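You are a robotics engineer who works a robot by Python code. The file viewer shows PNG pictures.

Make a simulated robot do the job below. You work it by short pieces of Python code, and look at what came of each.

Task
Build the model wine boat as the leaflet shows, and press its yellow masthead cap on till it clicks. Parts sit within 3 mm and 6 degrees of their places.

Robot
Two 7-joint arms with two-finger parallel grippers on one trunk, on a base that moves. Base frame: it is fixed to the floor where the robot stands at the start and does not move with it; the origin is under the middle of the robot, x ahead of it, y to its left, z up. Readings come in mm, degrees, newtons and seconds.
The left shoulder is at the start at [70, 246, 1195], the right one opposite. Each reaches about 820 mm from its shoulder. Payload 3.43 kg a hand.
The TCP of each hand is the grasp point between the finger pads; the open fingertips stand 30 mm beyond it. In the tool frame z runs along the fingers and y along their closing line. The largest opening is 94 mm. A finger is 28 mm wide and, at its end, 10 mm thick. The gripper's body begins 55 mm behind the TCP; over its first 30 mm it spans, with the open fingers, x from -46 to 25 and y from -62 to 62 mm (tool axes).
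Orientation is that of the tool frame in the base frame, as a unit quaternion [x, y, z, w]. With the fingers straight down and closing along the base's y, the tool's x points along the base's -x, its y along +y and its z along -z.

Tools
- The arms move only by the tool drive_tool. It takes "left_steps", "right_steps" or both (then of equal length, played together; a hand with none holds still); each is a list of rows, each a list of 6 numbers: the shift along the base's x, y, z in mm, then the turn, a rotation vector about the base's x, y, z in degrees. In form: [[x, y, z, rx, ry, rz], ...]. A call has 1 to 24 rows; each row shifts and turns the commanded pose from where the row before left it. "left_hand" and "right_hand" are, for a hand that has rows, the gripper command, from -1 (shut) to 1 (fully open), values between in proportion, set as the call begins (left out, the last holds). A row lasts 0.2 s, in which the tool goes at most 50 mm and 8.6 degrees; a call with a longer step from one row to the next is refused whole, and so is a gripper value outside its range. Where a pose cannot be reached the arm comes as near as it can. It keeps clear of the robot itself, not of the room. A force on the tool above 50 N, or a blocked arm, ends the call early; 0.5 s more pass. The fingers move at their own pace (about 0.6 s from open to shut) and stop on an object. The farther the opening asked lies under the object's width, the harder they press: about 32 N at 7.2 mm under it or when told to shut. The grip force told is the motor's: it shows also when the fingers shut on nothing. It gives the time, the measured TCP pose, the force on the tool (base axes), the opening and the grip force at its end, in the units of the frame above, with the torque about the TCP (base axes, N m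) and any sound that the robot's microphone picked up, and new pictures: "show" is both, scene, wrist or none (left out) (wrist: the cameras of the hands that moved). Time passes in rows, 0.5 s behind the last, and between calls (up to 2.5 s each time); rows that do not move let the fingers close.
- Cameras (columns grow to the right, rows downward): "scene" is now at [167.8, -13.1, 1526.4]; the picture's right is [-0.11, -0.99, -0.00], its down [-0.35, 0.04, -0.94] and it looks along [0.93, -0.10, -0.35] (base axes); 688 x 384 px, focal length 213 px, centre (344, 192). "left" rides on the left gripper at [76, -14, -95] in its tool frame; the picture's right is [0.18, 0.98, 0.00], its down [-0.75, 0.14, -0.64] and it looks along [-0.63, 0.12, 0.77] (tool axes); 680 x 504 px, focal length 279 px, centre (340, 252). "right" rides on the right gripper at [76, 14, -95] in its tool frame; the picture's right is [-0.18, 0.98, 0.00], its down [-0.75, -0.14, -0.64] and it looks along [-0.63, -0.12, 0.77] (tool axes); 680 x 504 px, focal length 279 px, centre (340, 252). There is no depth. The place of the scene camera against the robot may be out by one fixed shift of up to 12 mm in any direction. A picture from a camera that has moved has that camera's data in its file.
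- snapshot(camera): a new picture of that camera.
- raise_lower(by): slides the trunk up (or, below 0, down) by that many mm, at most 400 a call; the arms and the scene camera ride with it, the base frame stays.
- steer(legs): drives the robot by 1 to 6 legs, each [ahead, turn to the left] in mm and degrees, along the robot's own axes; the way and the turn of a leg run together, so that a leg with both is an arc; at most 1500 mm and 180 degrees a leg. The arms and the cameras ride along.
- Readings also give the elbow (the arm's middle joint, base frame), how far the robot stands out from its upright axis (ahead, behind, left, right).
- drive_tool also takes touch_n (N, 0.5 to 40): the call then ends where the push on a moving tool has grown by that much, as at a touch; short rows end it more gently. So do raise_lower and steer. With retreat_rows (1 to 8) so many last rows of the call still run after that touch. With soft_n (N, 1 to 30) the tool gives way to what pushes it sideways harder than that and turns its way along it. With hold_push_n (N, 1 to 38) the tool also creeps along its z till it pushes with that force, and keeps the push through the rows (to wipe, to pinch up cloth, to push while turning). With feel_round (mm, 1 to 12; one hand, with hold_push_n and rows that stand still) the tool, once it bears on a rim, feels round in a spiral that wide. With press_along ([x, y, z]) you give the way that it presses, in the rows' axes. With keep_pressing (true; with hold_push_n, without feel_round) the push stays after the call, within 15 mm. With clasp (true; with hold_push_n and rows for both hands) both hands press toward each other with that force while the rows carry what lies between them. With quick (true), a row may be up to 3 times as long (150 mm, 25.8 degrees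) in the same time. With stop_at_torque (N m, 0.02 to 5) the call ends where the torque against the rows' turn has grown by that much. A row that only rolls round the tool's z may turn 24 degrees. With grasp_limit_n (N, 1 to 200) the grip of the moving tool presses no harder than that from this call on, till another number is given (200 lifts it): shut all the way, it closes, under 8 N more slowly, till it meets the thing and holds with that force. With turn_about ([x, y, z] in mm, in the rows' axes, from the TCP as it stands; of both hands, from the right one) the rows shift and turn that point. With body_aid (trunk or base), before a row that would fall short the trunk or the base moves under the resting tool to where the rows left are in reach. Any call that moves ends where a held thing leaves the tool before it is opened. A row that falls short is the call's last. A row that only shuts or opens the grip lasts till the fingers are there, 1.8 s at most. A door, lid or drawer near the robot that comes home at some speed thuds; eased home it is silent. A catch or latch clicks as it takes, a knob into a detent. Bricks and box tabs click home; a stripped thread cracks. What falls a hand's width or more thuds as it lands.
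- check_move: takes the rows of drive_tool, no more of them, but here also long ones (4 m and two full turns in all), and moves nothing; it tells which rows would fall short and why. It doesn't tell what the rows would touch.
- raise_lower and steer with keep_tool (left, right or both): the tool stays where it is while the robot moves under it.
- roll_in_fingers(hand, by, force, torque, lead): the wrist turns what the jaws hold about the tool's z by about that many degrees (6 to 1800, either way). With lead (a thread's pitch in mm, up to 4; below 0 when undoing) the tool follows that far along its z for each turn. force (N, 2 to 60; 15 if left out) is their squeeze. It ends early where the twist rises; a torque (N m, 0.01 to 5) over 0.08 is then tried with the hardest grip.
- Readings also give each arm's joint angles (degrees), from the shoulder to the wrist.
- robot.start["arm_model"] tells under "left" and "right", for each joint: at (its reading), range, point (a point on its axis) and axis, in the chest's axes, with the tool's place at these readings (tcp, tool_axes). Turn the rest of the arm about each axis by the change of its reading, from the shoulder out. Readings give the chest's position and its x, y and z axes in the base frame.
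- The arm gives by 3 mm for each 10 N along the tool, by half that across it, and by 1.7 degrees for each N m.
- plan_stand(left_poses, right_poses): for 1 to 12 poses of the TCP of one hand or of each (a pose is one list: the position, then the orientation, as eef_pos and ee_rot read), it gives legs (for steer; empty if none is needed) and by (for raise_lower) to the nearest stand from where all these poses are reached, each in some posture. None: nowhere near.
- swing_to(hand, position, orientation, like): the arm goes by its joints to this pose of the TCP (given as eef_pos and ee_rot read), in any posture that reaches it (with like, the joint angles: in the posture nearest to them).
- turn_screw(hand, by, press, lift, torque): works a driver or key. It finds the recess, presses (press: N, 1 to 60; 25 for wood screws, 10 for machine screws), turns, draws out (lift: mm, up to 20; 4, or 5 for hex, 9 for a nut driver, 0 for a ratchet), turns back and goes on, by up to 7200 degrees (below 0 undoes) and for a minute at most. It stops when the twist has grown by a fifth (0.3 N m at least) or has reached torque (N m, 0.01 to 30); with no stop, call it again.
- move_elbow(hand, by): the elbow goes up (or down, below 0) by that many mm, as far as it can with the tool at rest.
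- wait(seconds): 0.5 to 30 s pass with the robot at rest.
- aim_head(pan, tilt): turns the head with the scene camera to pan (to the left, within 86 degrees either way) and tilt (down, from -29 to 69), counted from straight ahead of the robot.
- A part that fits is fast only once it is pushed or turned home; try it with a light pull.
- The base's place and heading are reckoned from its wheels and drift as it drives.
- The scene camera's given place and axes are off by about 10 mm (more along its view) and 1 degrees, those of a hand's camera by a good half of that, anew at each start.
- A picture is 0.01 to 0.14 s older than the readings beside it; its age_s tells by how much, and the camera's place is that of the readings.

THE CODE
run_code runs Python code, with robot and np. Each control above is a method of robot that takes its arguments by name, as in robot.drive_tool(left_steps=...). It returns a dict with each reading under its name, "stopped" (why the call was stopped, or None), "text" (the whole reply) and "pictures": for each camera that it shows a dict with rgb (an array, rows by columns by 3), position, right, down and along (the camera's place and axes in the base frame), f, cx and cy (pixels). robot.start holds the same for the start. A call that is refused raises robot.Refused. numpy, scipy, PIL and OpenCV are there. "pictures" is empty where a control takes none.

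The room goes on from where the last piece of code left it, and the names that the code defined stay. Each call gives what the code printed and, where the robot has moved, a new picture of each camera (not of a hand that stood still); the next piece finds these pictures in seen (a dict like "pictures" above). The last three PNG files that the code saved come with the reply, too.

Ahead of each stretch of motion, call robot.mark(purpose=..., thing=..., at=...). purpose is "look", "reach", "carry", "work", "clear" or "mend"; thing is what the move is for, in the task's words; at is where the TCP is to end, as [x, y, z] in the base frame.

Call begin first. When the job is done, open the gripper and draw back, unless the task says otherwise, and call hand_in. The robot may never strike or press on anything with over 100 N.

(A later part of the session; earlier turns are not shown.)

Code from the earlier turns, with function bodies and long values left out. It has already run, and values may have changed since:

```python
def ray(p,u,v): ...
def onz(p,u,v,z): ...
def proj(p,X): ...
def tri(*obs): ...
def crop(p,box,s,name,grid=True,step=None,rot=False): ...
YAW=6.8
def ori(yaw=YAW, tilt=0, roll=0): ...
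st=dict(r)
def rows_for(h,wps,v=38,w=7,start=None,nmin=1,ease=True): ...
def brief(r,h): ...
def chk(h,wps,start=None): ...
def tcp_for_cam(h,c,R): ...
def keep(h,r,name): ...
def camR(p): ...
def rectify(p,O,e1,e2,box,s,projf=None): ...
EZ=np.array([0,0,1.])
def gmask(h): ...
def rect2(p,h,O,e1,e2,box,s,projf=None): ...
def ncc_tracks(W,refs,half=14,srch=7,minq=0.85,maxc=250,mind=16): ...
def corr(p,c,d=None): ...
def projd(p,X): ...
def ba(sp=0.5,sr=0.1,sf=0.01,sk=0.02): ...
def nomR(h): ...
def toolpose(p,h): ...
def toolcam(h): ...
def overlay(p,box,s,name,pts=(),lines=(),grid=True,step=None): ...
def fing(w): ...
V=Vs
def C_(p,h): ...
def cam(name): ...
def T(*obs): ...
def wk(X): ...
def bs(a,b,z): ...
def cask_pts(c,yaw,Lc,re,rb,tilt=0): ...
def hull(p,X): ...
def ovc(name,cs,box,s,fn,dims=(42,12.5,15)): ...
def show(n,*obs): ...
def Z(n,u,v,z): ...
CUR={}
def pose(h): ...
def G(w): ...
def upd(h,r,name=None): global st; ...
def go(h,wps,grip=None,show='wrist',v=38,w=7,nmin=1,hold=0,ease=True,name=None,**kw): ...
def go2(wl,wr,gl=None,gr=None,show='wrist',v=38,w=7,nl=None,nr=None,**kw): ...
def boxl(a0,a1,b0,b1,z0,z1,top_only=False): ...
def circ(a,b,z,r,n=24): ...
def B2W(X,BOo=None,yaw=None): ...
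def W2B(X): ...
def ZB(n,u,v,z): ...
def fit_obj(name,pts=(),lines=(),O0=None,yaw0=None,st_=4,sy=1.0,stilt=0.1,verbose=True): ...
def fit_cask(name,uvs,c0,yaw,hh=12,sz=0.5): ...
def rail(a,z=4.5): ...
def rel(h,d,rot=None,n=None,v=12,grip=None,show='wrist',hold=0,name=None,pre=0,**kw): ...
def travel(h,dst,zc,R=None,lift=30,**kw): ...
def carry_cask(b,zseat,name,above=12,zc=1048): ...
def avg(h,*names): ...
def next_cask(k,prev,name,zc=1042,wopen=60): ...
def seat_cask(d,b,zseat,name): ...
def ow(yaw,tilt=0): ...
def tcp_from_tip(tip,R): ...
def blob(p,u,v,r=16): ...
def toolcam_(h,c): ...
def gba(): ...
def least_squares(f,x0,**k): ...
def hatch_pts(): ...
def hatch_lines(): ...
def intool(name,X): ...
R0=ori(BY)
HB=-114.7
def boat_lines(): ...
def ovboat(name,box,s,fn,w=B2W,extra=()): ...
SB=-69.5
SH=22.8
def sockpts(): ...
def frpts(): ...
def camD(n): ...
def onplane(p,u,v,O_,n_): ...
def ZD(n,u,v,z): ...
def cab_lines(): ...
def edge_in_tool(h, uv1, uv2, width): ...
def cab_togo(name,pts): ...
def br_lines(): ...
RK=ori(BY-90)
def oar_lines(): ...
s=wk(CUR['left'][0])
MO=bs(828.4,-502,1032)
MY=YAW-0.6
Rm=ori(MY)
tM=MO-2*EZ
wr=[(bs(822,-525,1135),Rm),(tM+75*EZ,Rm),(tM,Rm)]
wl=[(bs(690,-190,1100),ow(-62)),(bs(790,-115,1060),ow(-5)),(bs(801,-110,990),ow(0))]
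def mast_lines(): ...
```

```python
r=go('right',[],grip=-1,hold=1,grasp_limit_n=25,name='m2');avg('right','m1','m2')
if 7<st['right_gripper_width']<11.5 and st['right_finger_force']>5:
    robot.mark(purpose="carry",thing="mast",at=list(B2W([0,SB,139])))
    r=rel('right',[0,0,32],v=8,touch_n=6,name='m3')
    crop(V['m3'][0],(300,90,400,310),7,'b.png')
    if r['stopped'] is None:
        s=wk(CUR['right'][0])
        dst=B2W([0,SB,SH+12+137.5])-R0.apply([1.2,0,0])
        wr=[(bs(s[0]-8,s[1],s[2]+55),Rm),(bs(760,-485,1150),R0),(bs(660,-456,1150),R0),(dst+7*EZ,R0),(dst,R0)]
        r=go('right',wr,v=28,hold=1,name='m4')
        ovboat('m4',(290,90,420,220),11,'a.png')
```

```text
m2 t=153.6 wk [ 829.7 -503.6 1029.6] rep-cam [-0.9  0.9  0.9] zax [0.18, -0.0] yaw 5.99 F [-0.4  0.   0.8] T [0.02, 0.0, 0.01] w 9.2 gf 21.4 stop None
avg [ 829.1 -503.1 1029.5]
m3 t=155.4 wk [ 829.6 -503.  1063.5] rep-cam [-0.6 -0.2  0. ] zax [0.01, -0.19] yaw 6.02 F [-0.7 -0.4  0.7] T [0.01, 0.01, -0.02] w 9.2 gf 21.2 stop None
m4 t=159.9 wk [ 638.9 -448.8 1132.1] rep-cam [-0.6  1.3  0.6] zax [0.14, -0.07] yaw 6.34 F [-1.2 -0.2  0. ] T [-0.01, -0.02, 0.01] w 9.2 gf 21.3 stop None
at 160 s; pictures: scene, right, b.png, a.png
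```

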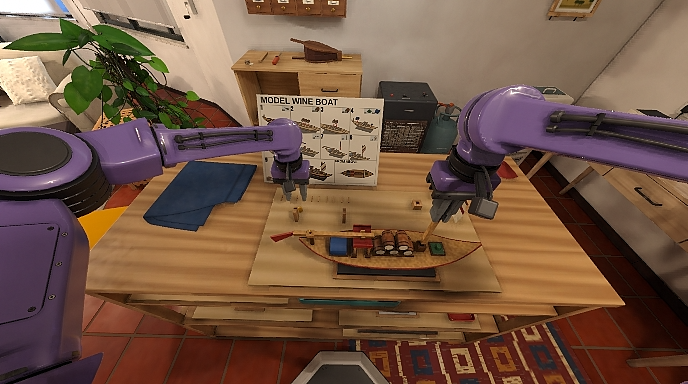

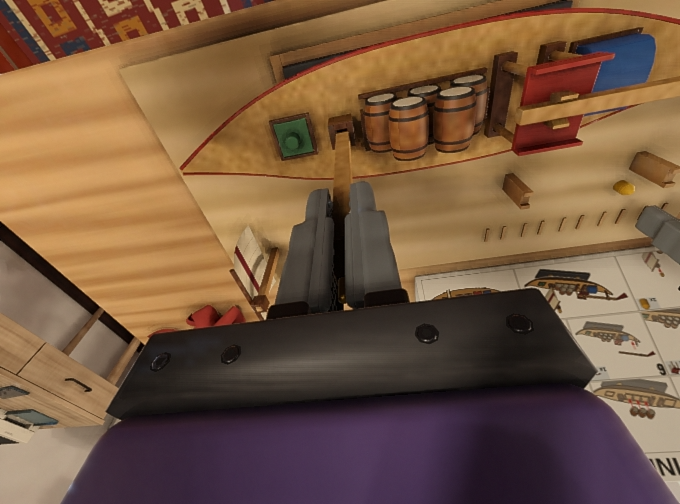

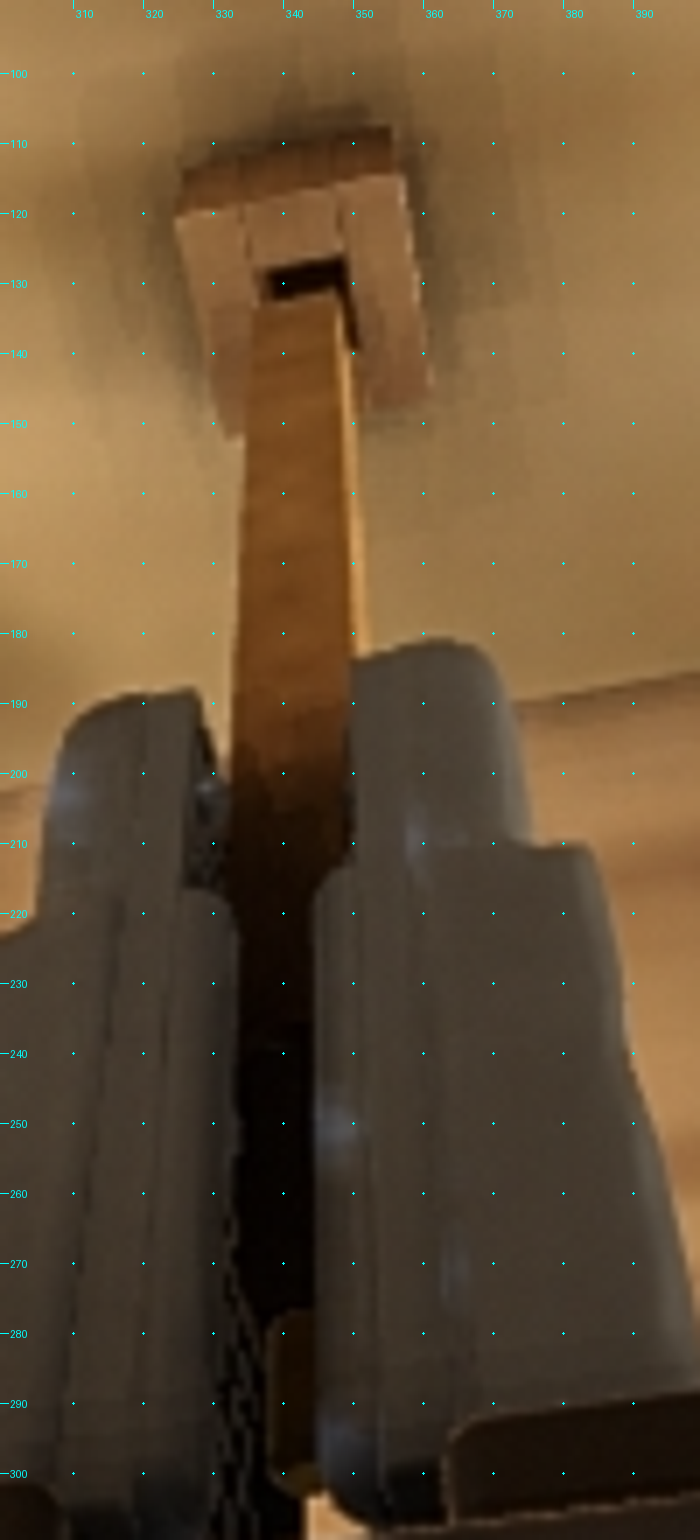

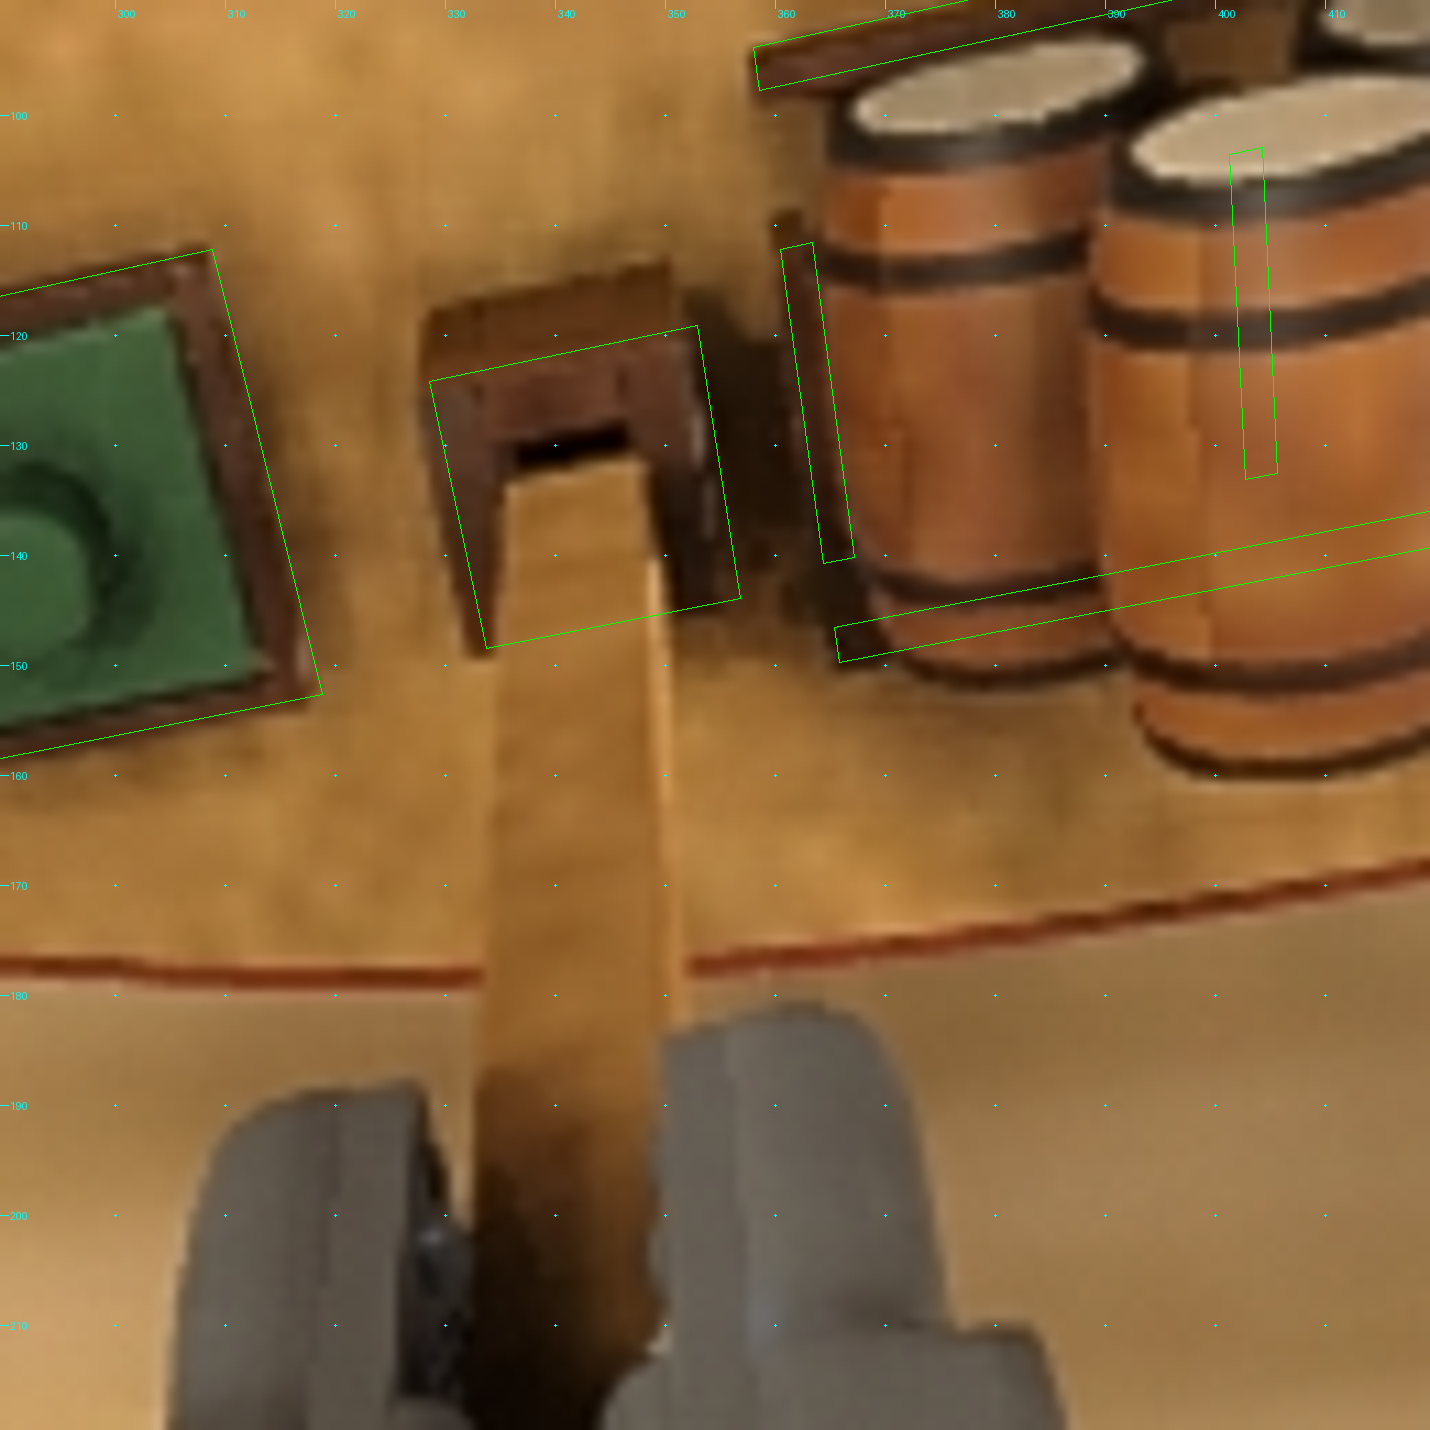

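```python
def mast_togo(name,h1,h2,dz):
    p=cam(name);t,Rr=CUR['right'];zf=t[2]-137.3
    f=(onz(p,335.5,133.5,zf)+onz(p,347.5,131,zf))/2;a_,b_=onz(p,*h1,zf-dz),onz(p,*h2,zf-dz);print('hole width',np.linalg.norm(a_-b_),'foot in tool',intool(name,f))
    return wk((a_+b_)/2-f)+[0.5,0,0]
w,xf=fit_obj('m4',pts=list(zip(sockpts(),[(327.5,124.8),(352,119.8),(332.3,149.3),(355.3,144.8),(328,118),(350.5,113.3)]))+[([-18.3,HB+18.3,3.7],(308,112.8)),([18.3,HB+18.3,3.7],(317.8,153.5))],st_=1.2,sy=0.3)
dz=CUR['right'][0][2]-137.3-w([0,SB,SH])[2];d=mast_togo('m4',(334.3,130.2),(346.5,127.7),dz);print(d)
r=rel('right',[d[0],d[1],d[2]+3],v=4,hold=1,name='m5')
crop(V['m5'][0],(315,105,370,160),20,'a.png',step=5)
```

```text
fit [0.54, -1.23, 0.17, -0.03, -0.0, -0.01] res px [-0.1, 0.4, -0.5, 0.4, 0.2, -0.1, 0.1, -0.1, 0.4, -0.4, 0.3, -0.5, -0.3, 0.2, 0.1, 0.0]
hole width 10.47147528078176 foot in tool [  6.2  -0.1 137.3]
[  1.3  -1.1 -11.8]
m5 t=161.5 wk [ 640.4 -448.3 1122.3] rep-cam [-0.5 -0.2  1.5] zax [-0.33, 0.22] yaw 6.54 F [-0.  -0.2 -0.6] T [0.0, -0.01, 0.0] w 9.2 gf 20.7 stop None
at 161 s; pictures: scene, right, a.png
```

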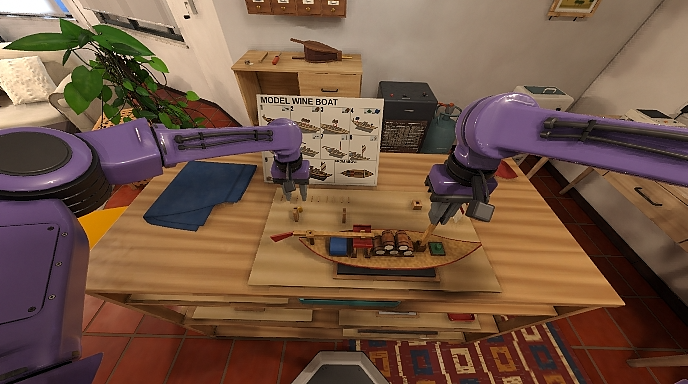

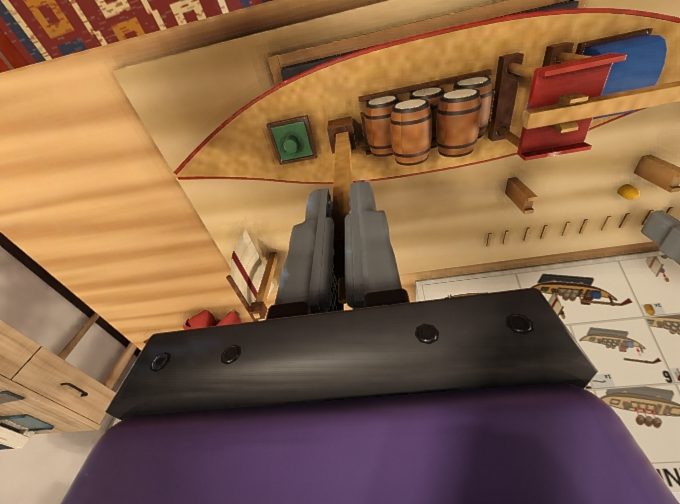

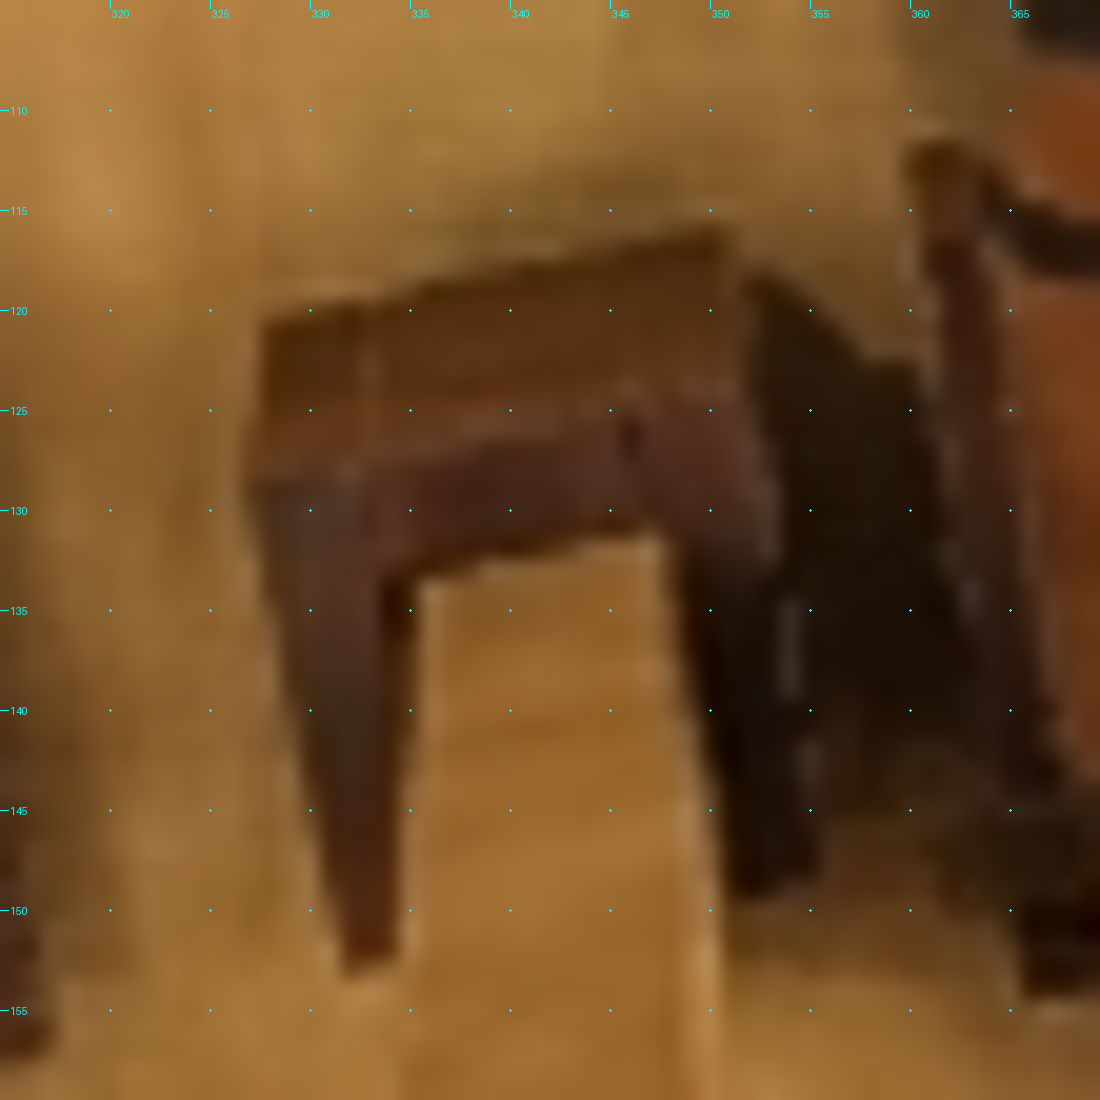

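```python
import inspect
print(wk(CUR['right'][0]), wk(CUR['left'][0]))
crop(V['m5'][0],(300,95,380,165),10,'a.png')
```

```text
[ 640.4 -448.3 1122.3] [ 799.5 -110.2  989.8]
at 161 s; pictures: a.png
```

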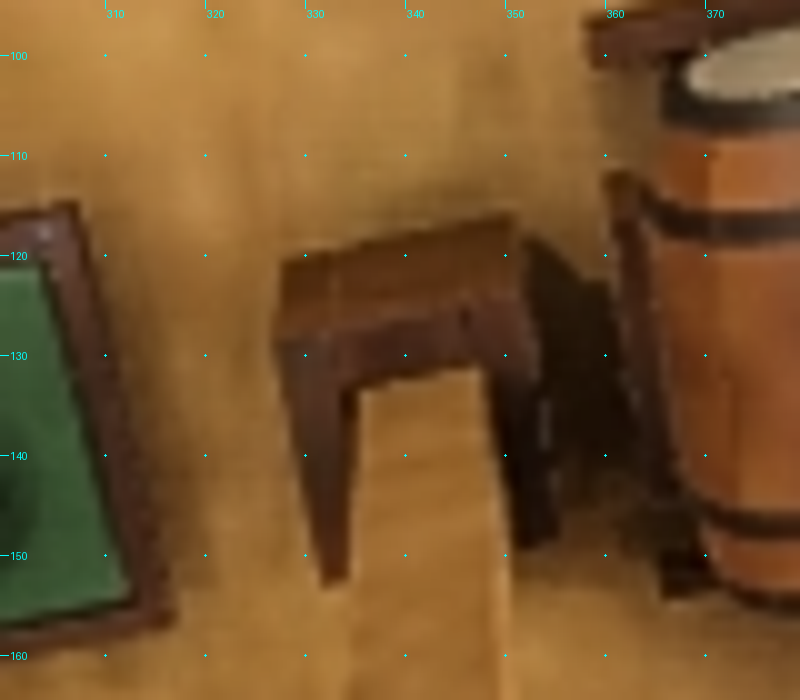

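```python
robot.mark(purpose='carry',thing='mast',at=bs(641.3,-449.1,1099).tolist())
r=rel('right',[[0.9,-0.8,-0.5],[0,0,-8]],v=1.6,touch_n=3,name='m6')
crop(V['m6'][0],(300,95,380,175),10,'a.png')
```

```text
m6 t=163.4 wk [ 640.3 -450.3 1114. ] rep-cam [-0.4 -0.3  1.4] zax [-0.17, 0.13] yaw 6.23 F [-0.1 -0.8 -0.1] T [0.01, -0.03, 0.04] w 9.2 gf 20.9 stop None
at 163 s; pictures: scene, right, a.png
```

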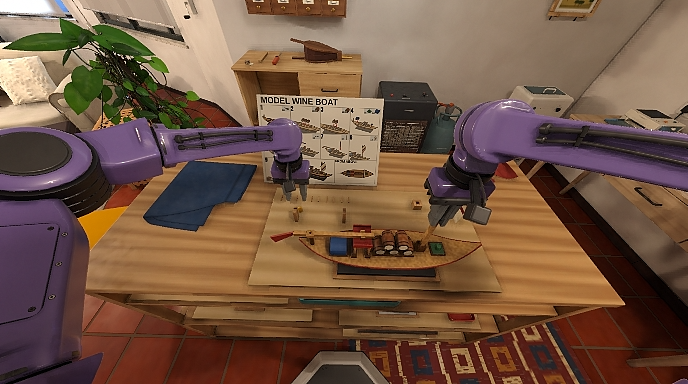

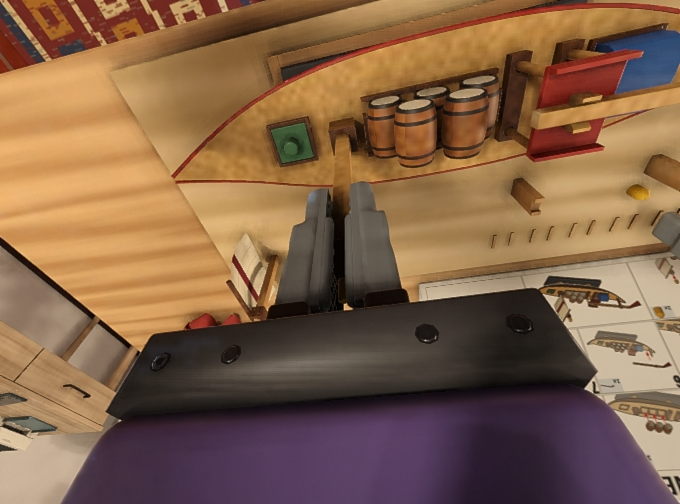

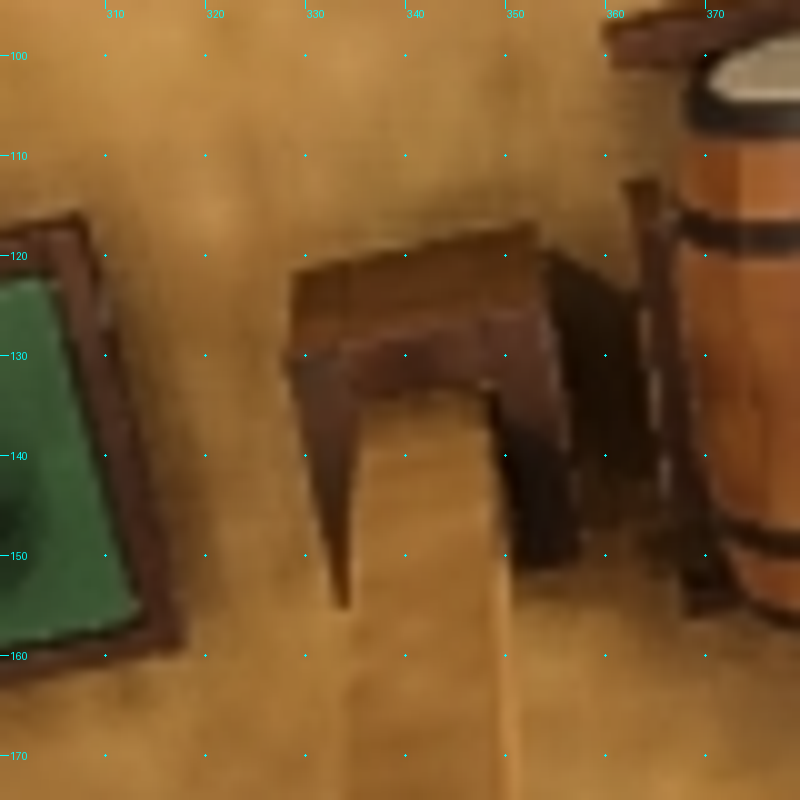

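```python
r=rel('right',[0,0.3,-22],v=2.2,touch_n=5,name='m7')
crop(V['m7'][0],(300,95,380,175),10,'a.png')
```

```text
m7 t=166.1 wk [ 641.9 -449.6 1098.1] rep-cam [-2.1  0.   0.9] zax [0.06, 0.15] yaw 6.39 F [-0.6 -0.9  3.3] T [-0.06, 0.01, 0.0] w 9.2 gf 21.2 stop stopped in row 11 (right hand): the force on the tool changed by as much as was asked; the commanded pose now lies on the row's line, as far along as the tool got
    stopped in row 11 (right hand): the force on the tool changed by as much as was asked; the commanded pose now lies on the row's line, as far along as the tool got
at 166 s; pictures: scene, right, a.png
```

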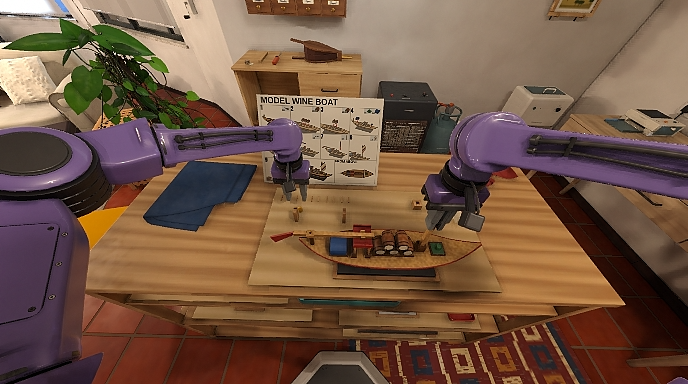

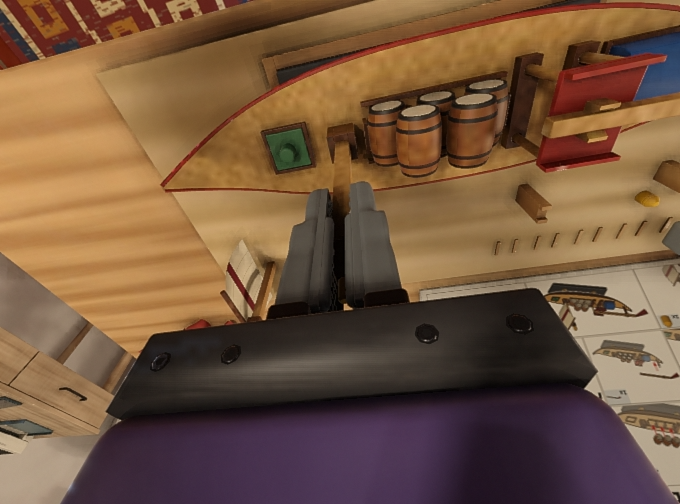

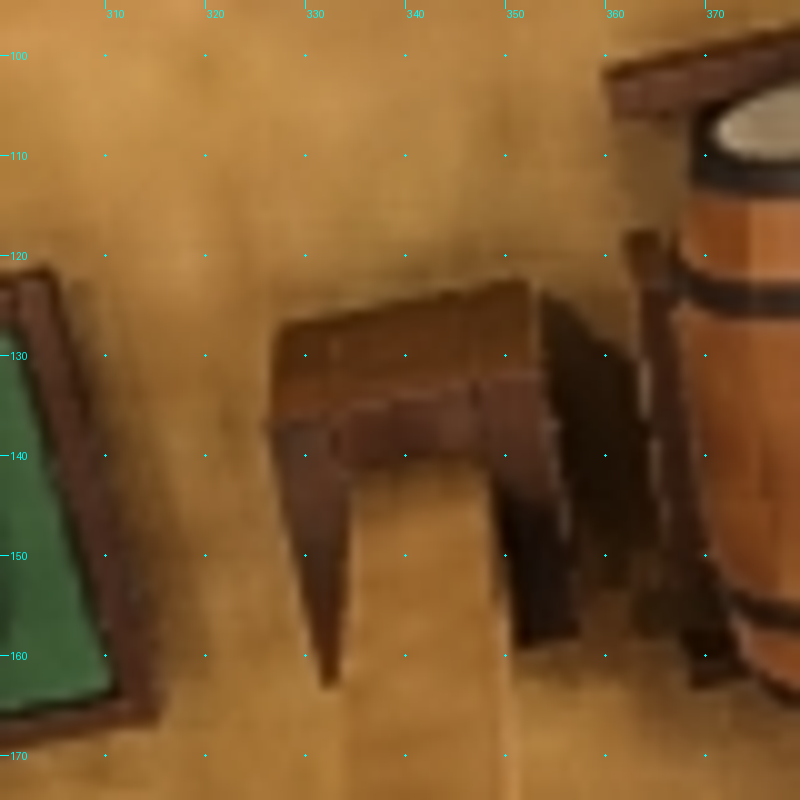

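```python
print(list(V.keys()))
crop(V['m1'][0],(60,100,280,330),4.5,'a.png')
crop(V['R3'][0],(290,90,450,230),6,'b.png')
crop(V['m7'][0],(200,220,300,340),8,'c.png')
for n in ('m1','R3'):
    print(n, wk(toolpose(V[n][0],V[n][1])[0]), wk(cam(n)['position']))
```

```text
['L1', 'LA', 'LB', 'LC', 'R1', 'k1a', 'left', 'k1b', 'k1c', 'R2', 'right', 'k1d', 'k1e', 'k1f', 'k2a', 'k2b', 'k2c', 'k2d', 'k2e', 'k3ao', 'k3a', 'k3b', 'k3c', 'k3d', 'k4ao', 'k4a', 'k4b', 'k4c', 'k4d', 'k5ao', 'k5a', 'k5b', 'k5c', 'k5d', 'k5o', 'Lp', 'h1', 'h2', 'h3', 'h4', 'h5', 'h6', 'h7', 'h8', 'h9', 'h10', 'c1', 'c2', 'c3', 'c4', 'c5', 'c6', 'c7', 'c8', 'g1', 'R3', 'g2', 'g3', 'g4', 'g5', 'g6', 'g7', 'g8', 'o1', 'o2', 'o3', 'o4', 'o5', 'o6', 'o7', 'o8', 'y1', 'm1', 'm2', 'm3', 'm4', 'm5', 'm6', 'm7']
m1 [ 829.4 -503.5 1029.4] [ 752.9 -488.1 1126.6]
R3 [ 790.9 -601.6 1149. ] [ 713.9 -587.7 1246. ]
at 166 s; pictures: a.png, b.png, c.png
```

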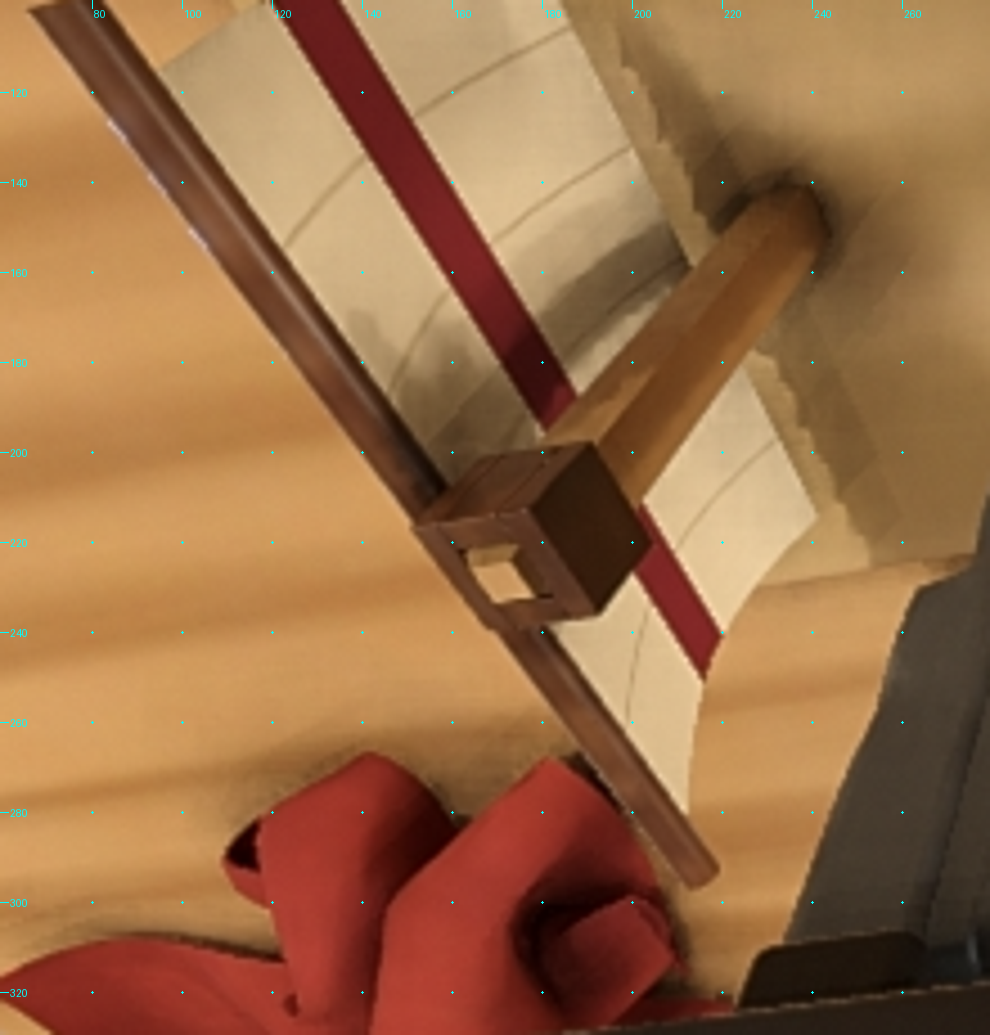

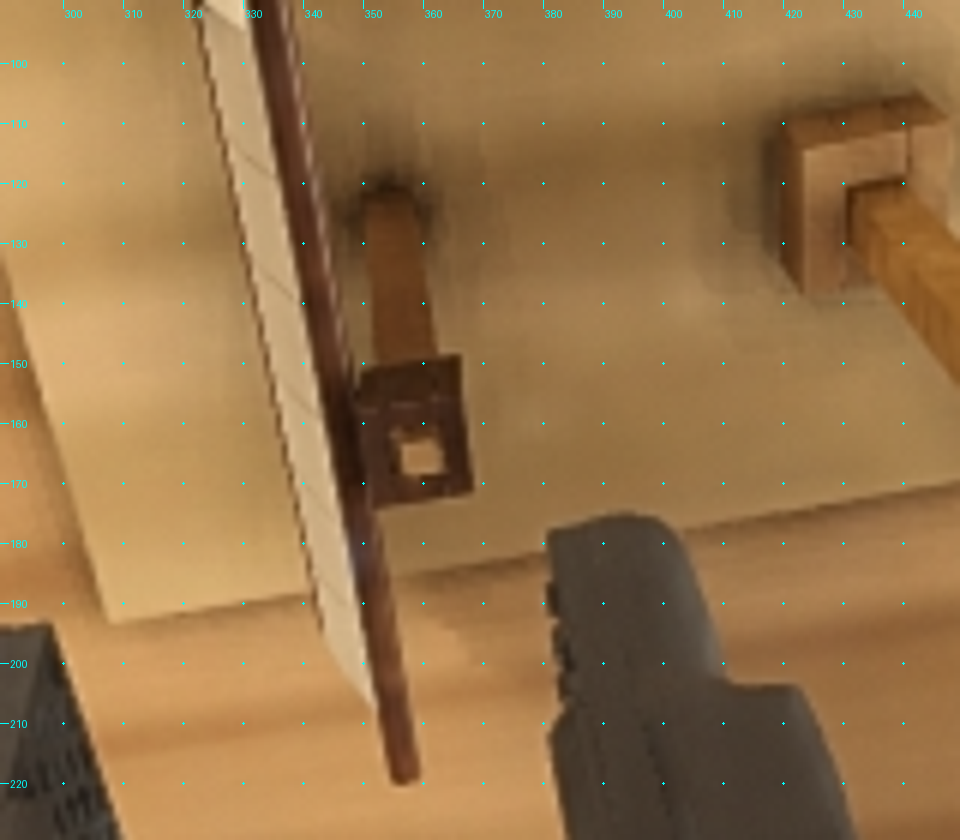

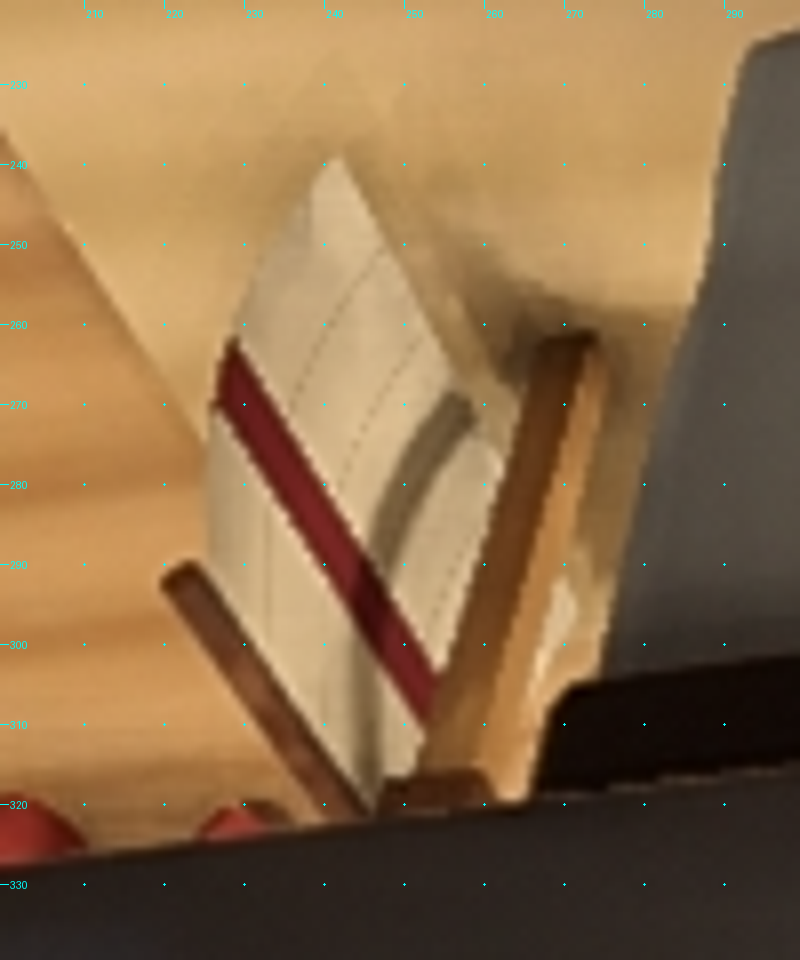

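```python
Ye=show('yard far end',('m1',216.3,295.3),('R3',356.7,219.3))
Yn=show('yard near end',('m1',71,101.5),('m7',221.5,291.2))
show('sleeve top near +b',('m1',176.7,212.7),('R3',366.7,155.3))
show('sleeve top far +b',('m1',192,236),('R3',368.5,171.3))
show('sleeve bot near +b',('m1',191,197.7),('R3',366,148.5))
show('post top',('m1',170.5,228),('R3',359.8,165.5))
show('sail top far corner',('m1',212.3,280),('R3',352,207.5))
for z in (996,998,1000,1002):
    print(z,Z('m1',216.3,295.3,z),Z('R3',356.7,219.3,z),Z('m1',71,101.5,z),Z('m7',221.5,291.2,z))
for n in ('m2','m3','m4'):
    print(n,wk(toolpose(V[n][0],V[n][1])[0]))
crop(V['m2'][0],(0,0,340,360),2.8,'a.png')
crop(V['R3'][0],(270,20,450,240),4.5,'b.png')
```

```text
yard far end [ 879.  -603.3  999.8] [0.0, 0.0]
yard near end [ 756.  -602.7  999.3] [0.6, 0.6]
sleeve top near +b [ 809.1 -583.8 1009.1] [0.2, 0.2]
sleeve top far +b [ 823.8 -584.2 1009.1] [0.2, 0.2]
sleeve bot near +b [ 809.3 -583.3  993.6] [0.0, 0.0]
post top [ 816.1 -591.  1010.7] [0.4, 0.4]
sail top far corner [ 870.8 -606.   990.9] [1.4, 1.4]
996 [ 882.9 -606.8  996. ] [ 881.5 -603.6  996. ] [ 756.1 -606.4  996. ] [ 758.7 -604.7  996. ]
998 [ 880.9 -605.   998. ] [ 880.2 -603.4  998. ] [ 756.  -604.6  998. ] [ 756.8 -603.   998. ]
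1000 [ 878.9 -603.1 1000. ] [ 878.8 -603.3 1000. ] [ 756.  -602.8 1000. ] [ 754.9 -601.3 1000. ]
1002 [ 876.9 -601.3 1002. ] [ 877.5 -603.2 1002. ] [ 755.9 -601.  1002. ] [ 752.9 -599.6 1002. ]
m2 [ 829.7 -503.6 1029.6]
m3 [ 829.6 -503.  1063.5]
m4 [ 638.9 -448.8 1132.1]
at 166 s; pictures: a.png, b.png
```

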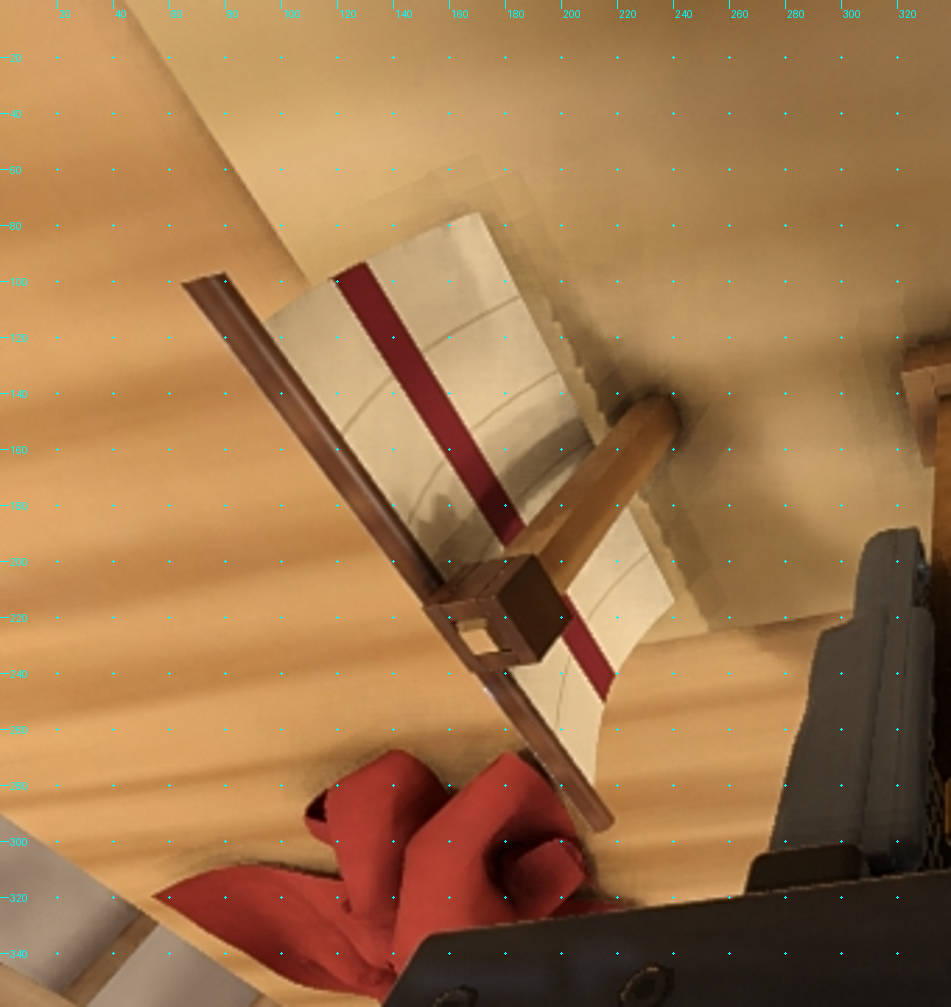

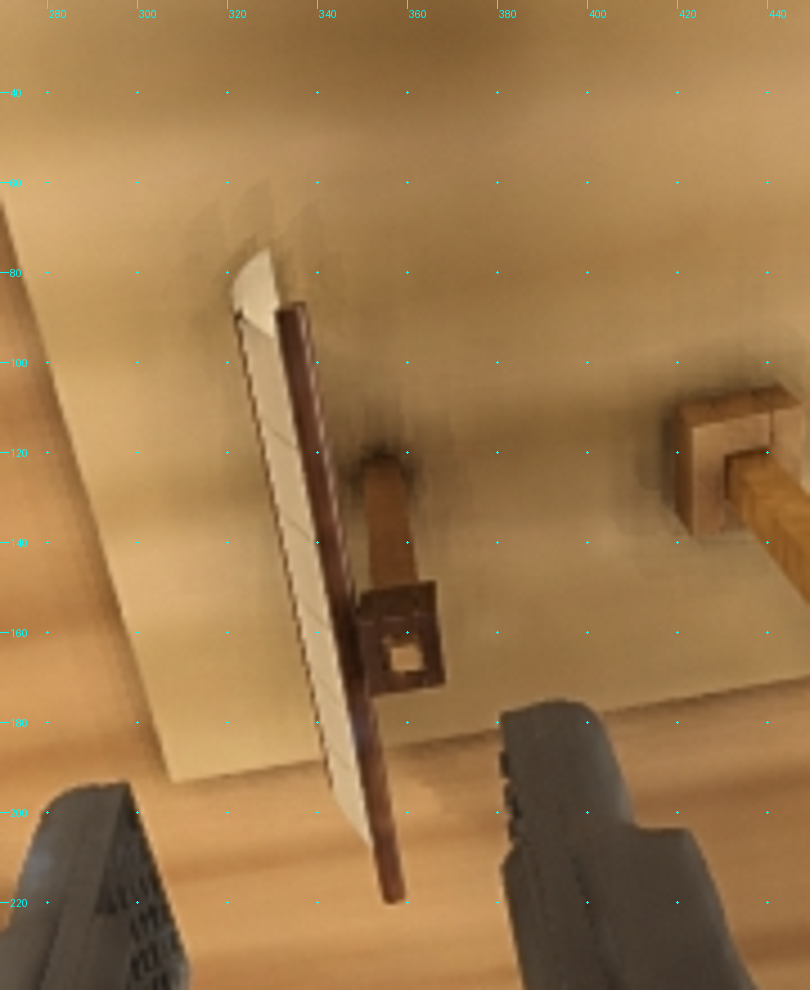

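```python
robot.mark(purpose='clear',thing='mast',at=bs(645,-449.5,1160).tolist())
r=rel('right',[[0,0,0.5],[3,0,62]],v=22,grip=G(40),pre=2,name='m8')
crop(V['m8'][0],(280,110,400,290),5,'a.png')
```

```text
m8 t=168.1 wk [ 644.4 -449.4 1159.1] rep-cam [-0.4 -1.4  1. ] zax [0.05, 0.11] yaw 6.36 F [ 0.4 -0.7 -0.2] T [0.0, -0.01, 0.02] w 40.2 gf 0.1 stop None
at 168 s; pictures: scene, right, a.png
```

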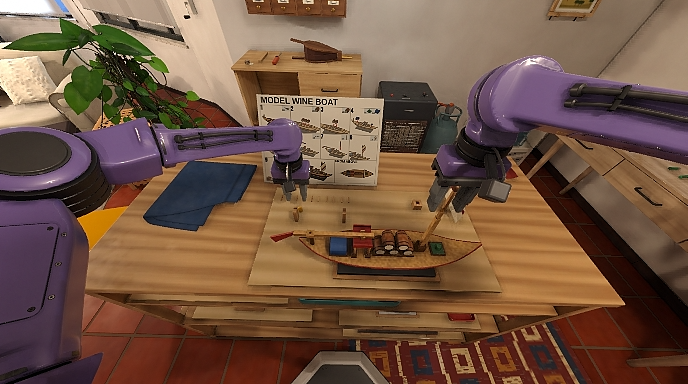

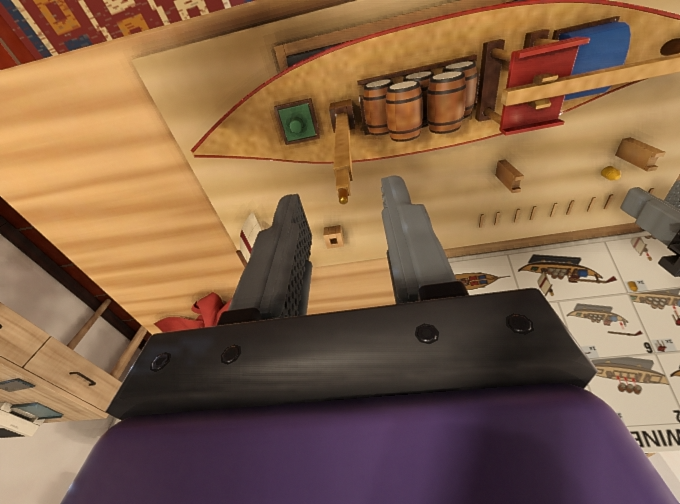

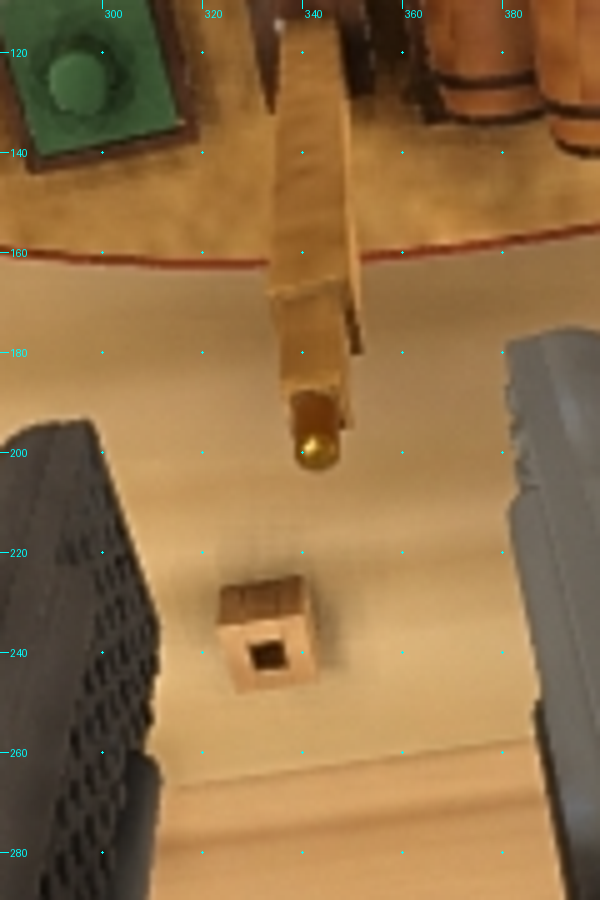

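```python
crop(V['m8'][0],(320,150,365,215),14,'b.png',step=5)
tgt=bs(816.8,-594,1048)
robot.mark(purpose='reach',thing='sail',at=bs(816.8,-594,1025).tolist())
wps=[(bs(690,-460,1168),R0),(bs(795,-570,1120),R0),(bs(816.8,-594,1075),R0),(tgt,R0)]
r=go('right',wps,name='s1')
crop(V['s1'][0],(270,60,420,270),5,'a.png')
```

```text
s1 t=171.2 wk [ 816.2 -594.7 1049.7] rep-cam [-0.3 -2.1  1.1] zax [0.15, 0.02] yaw 6.21 F [ 0.  -0.8 -0.3] T [0.02, -0.04, -0.01] w 40.2 gf 0.2 stop None
at 171 s; pictures: scene, right, b.png, a.png
```

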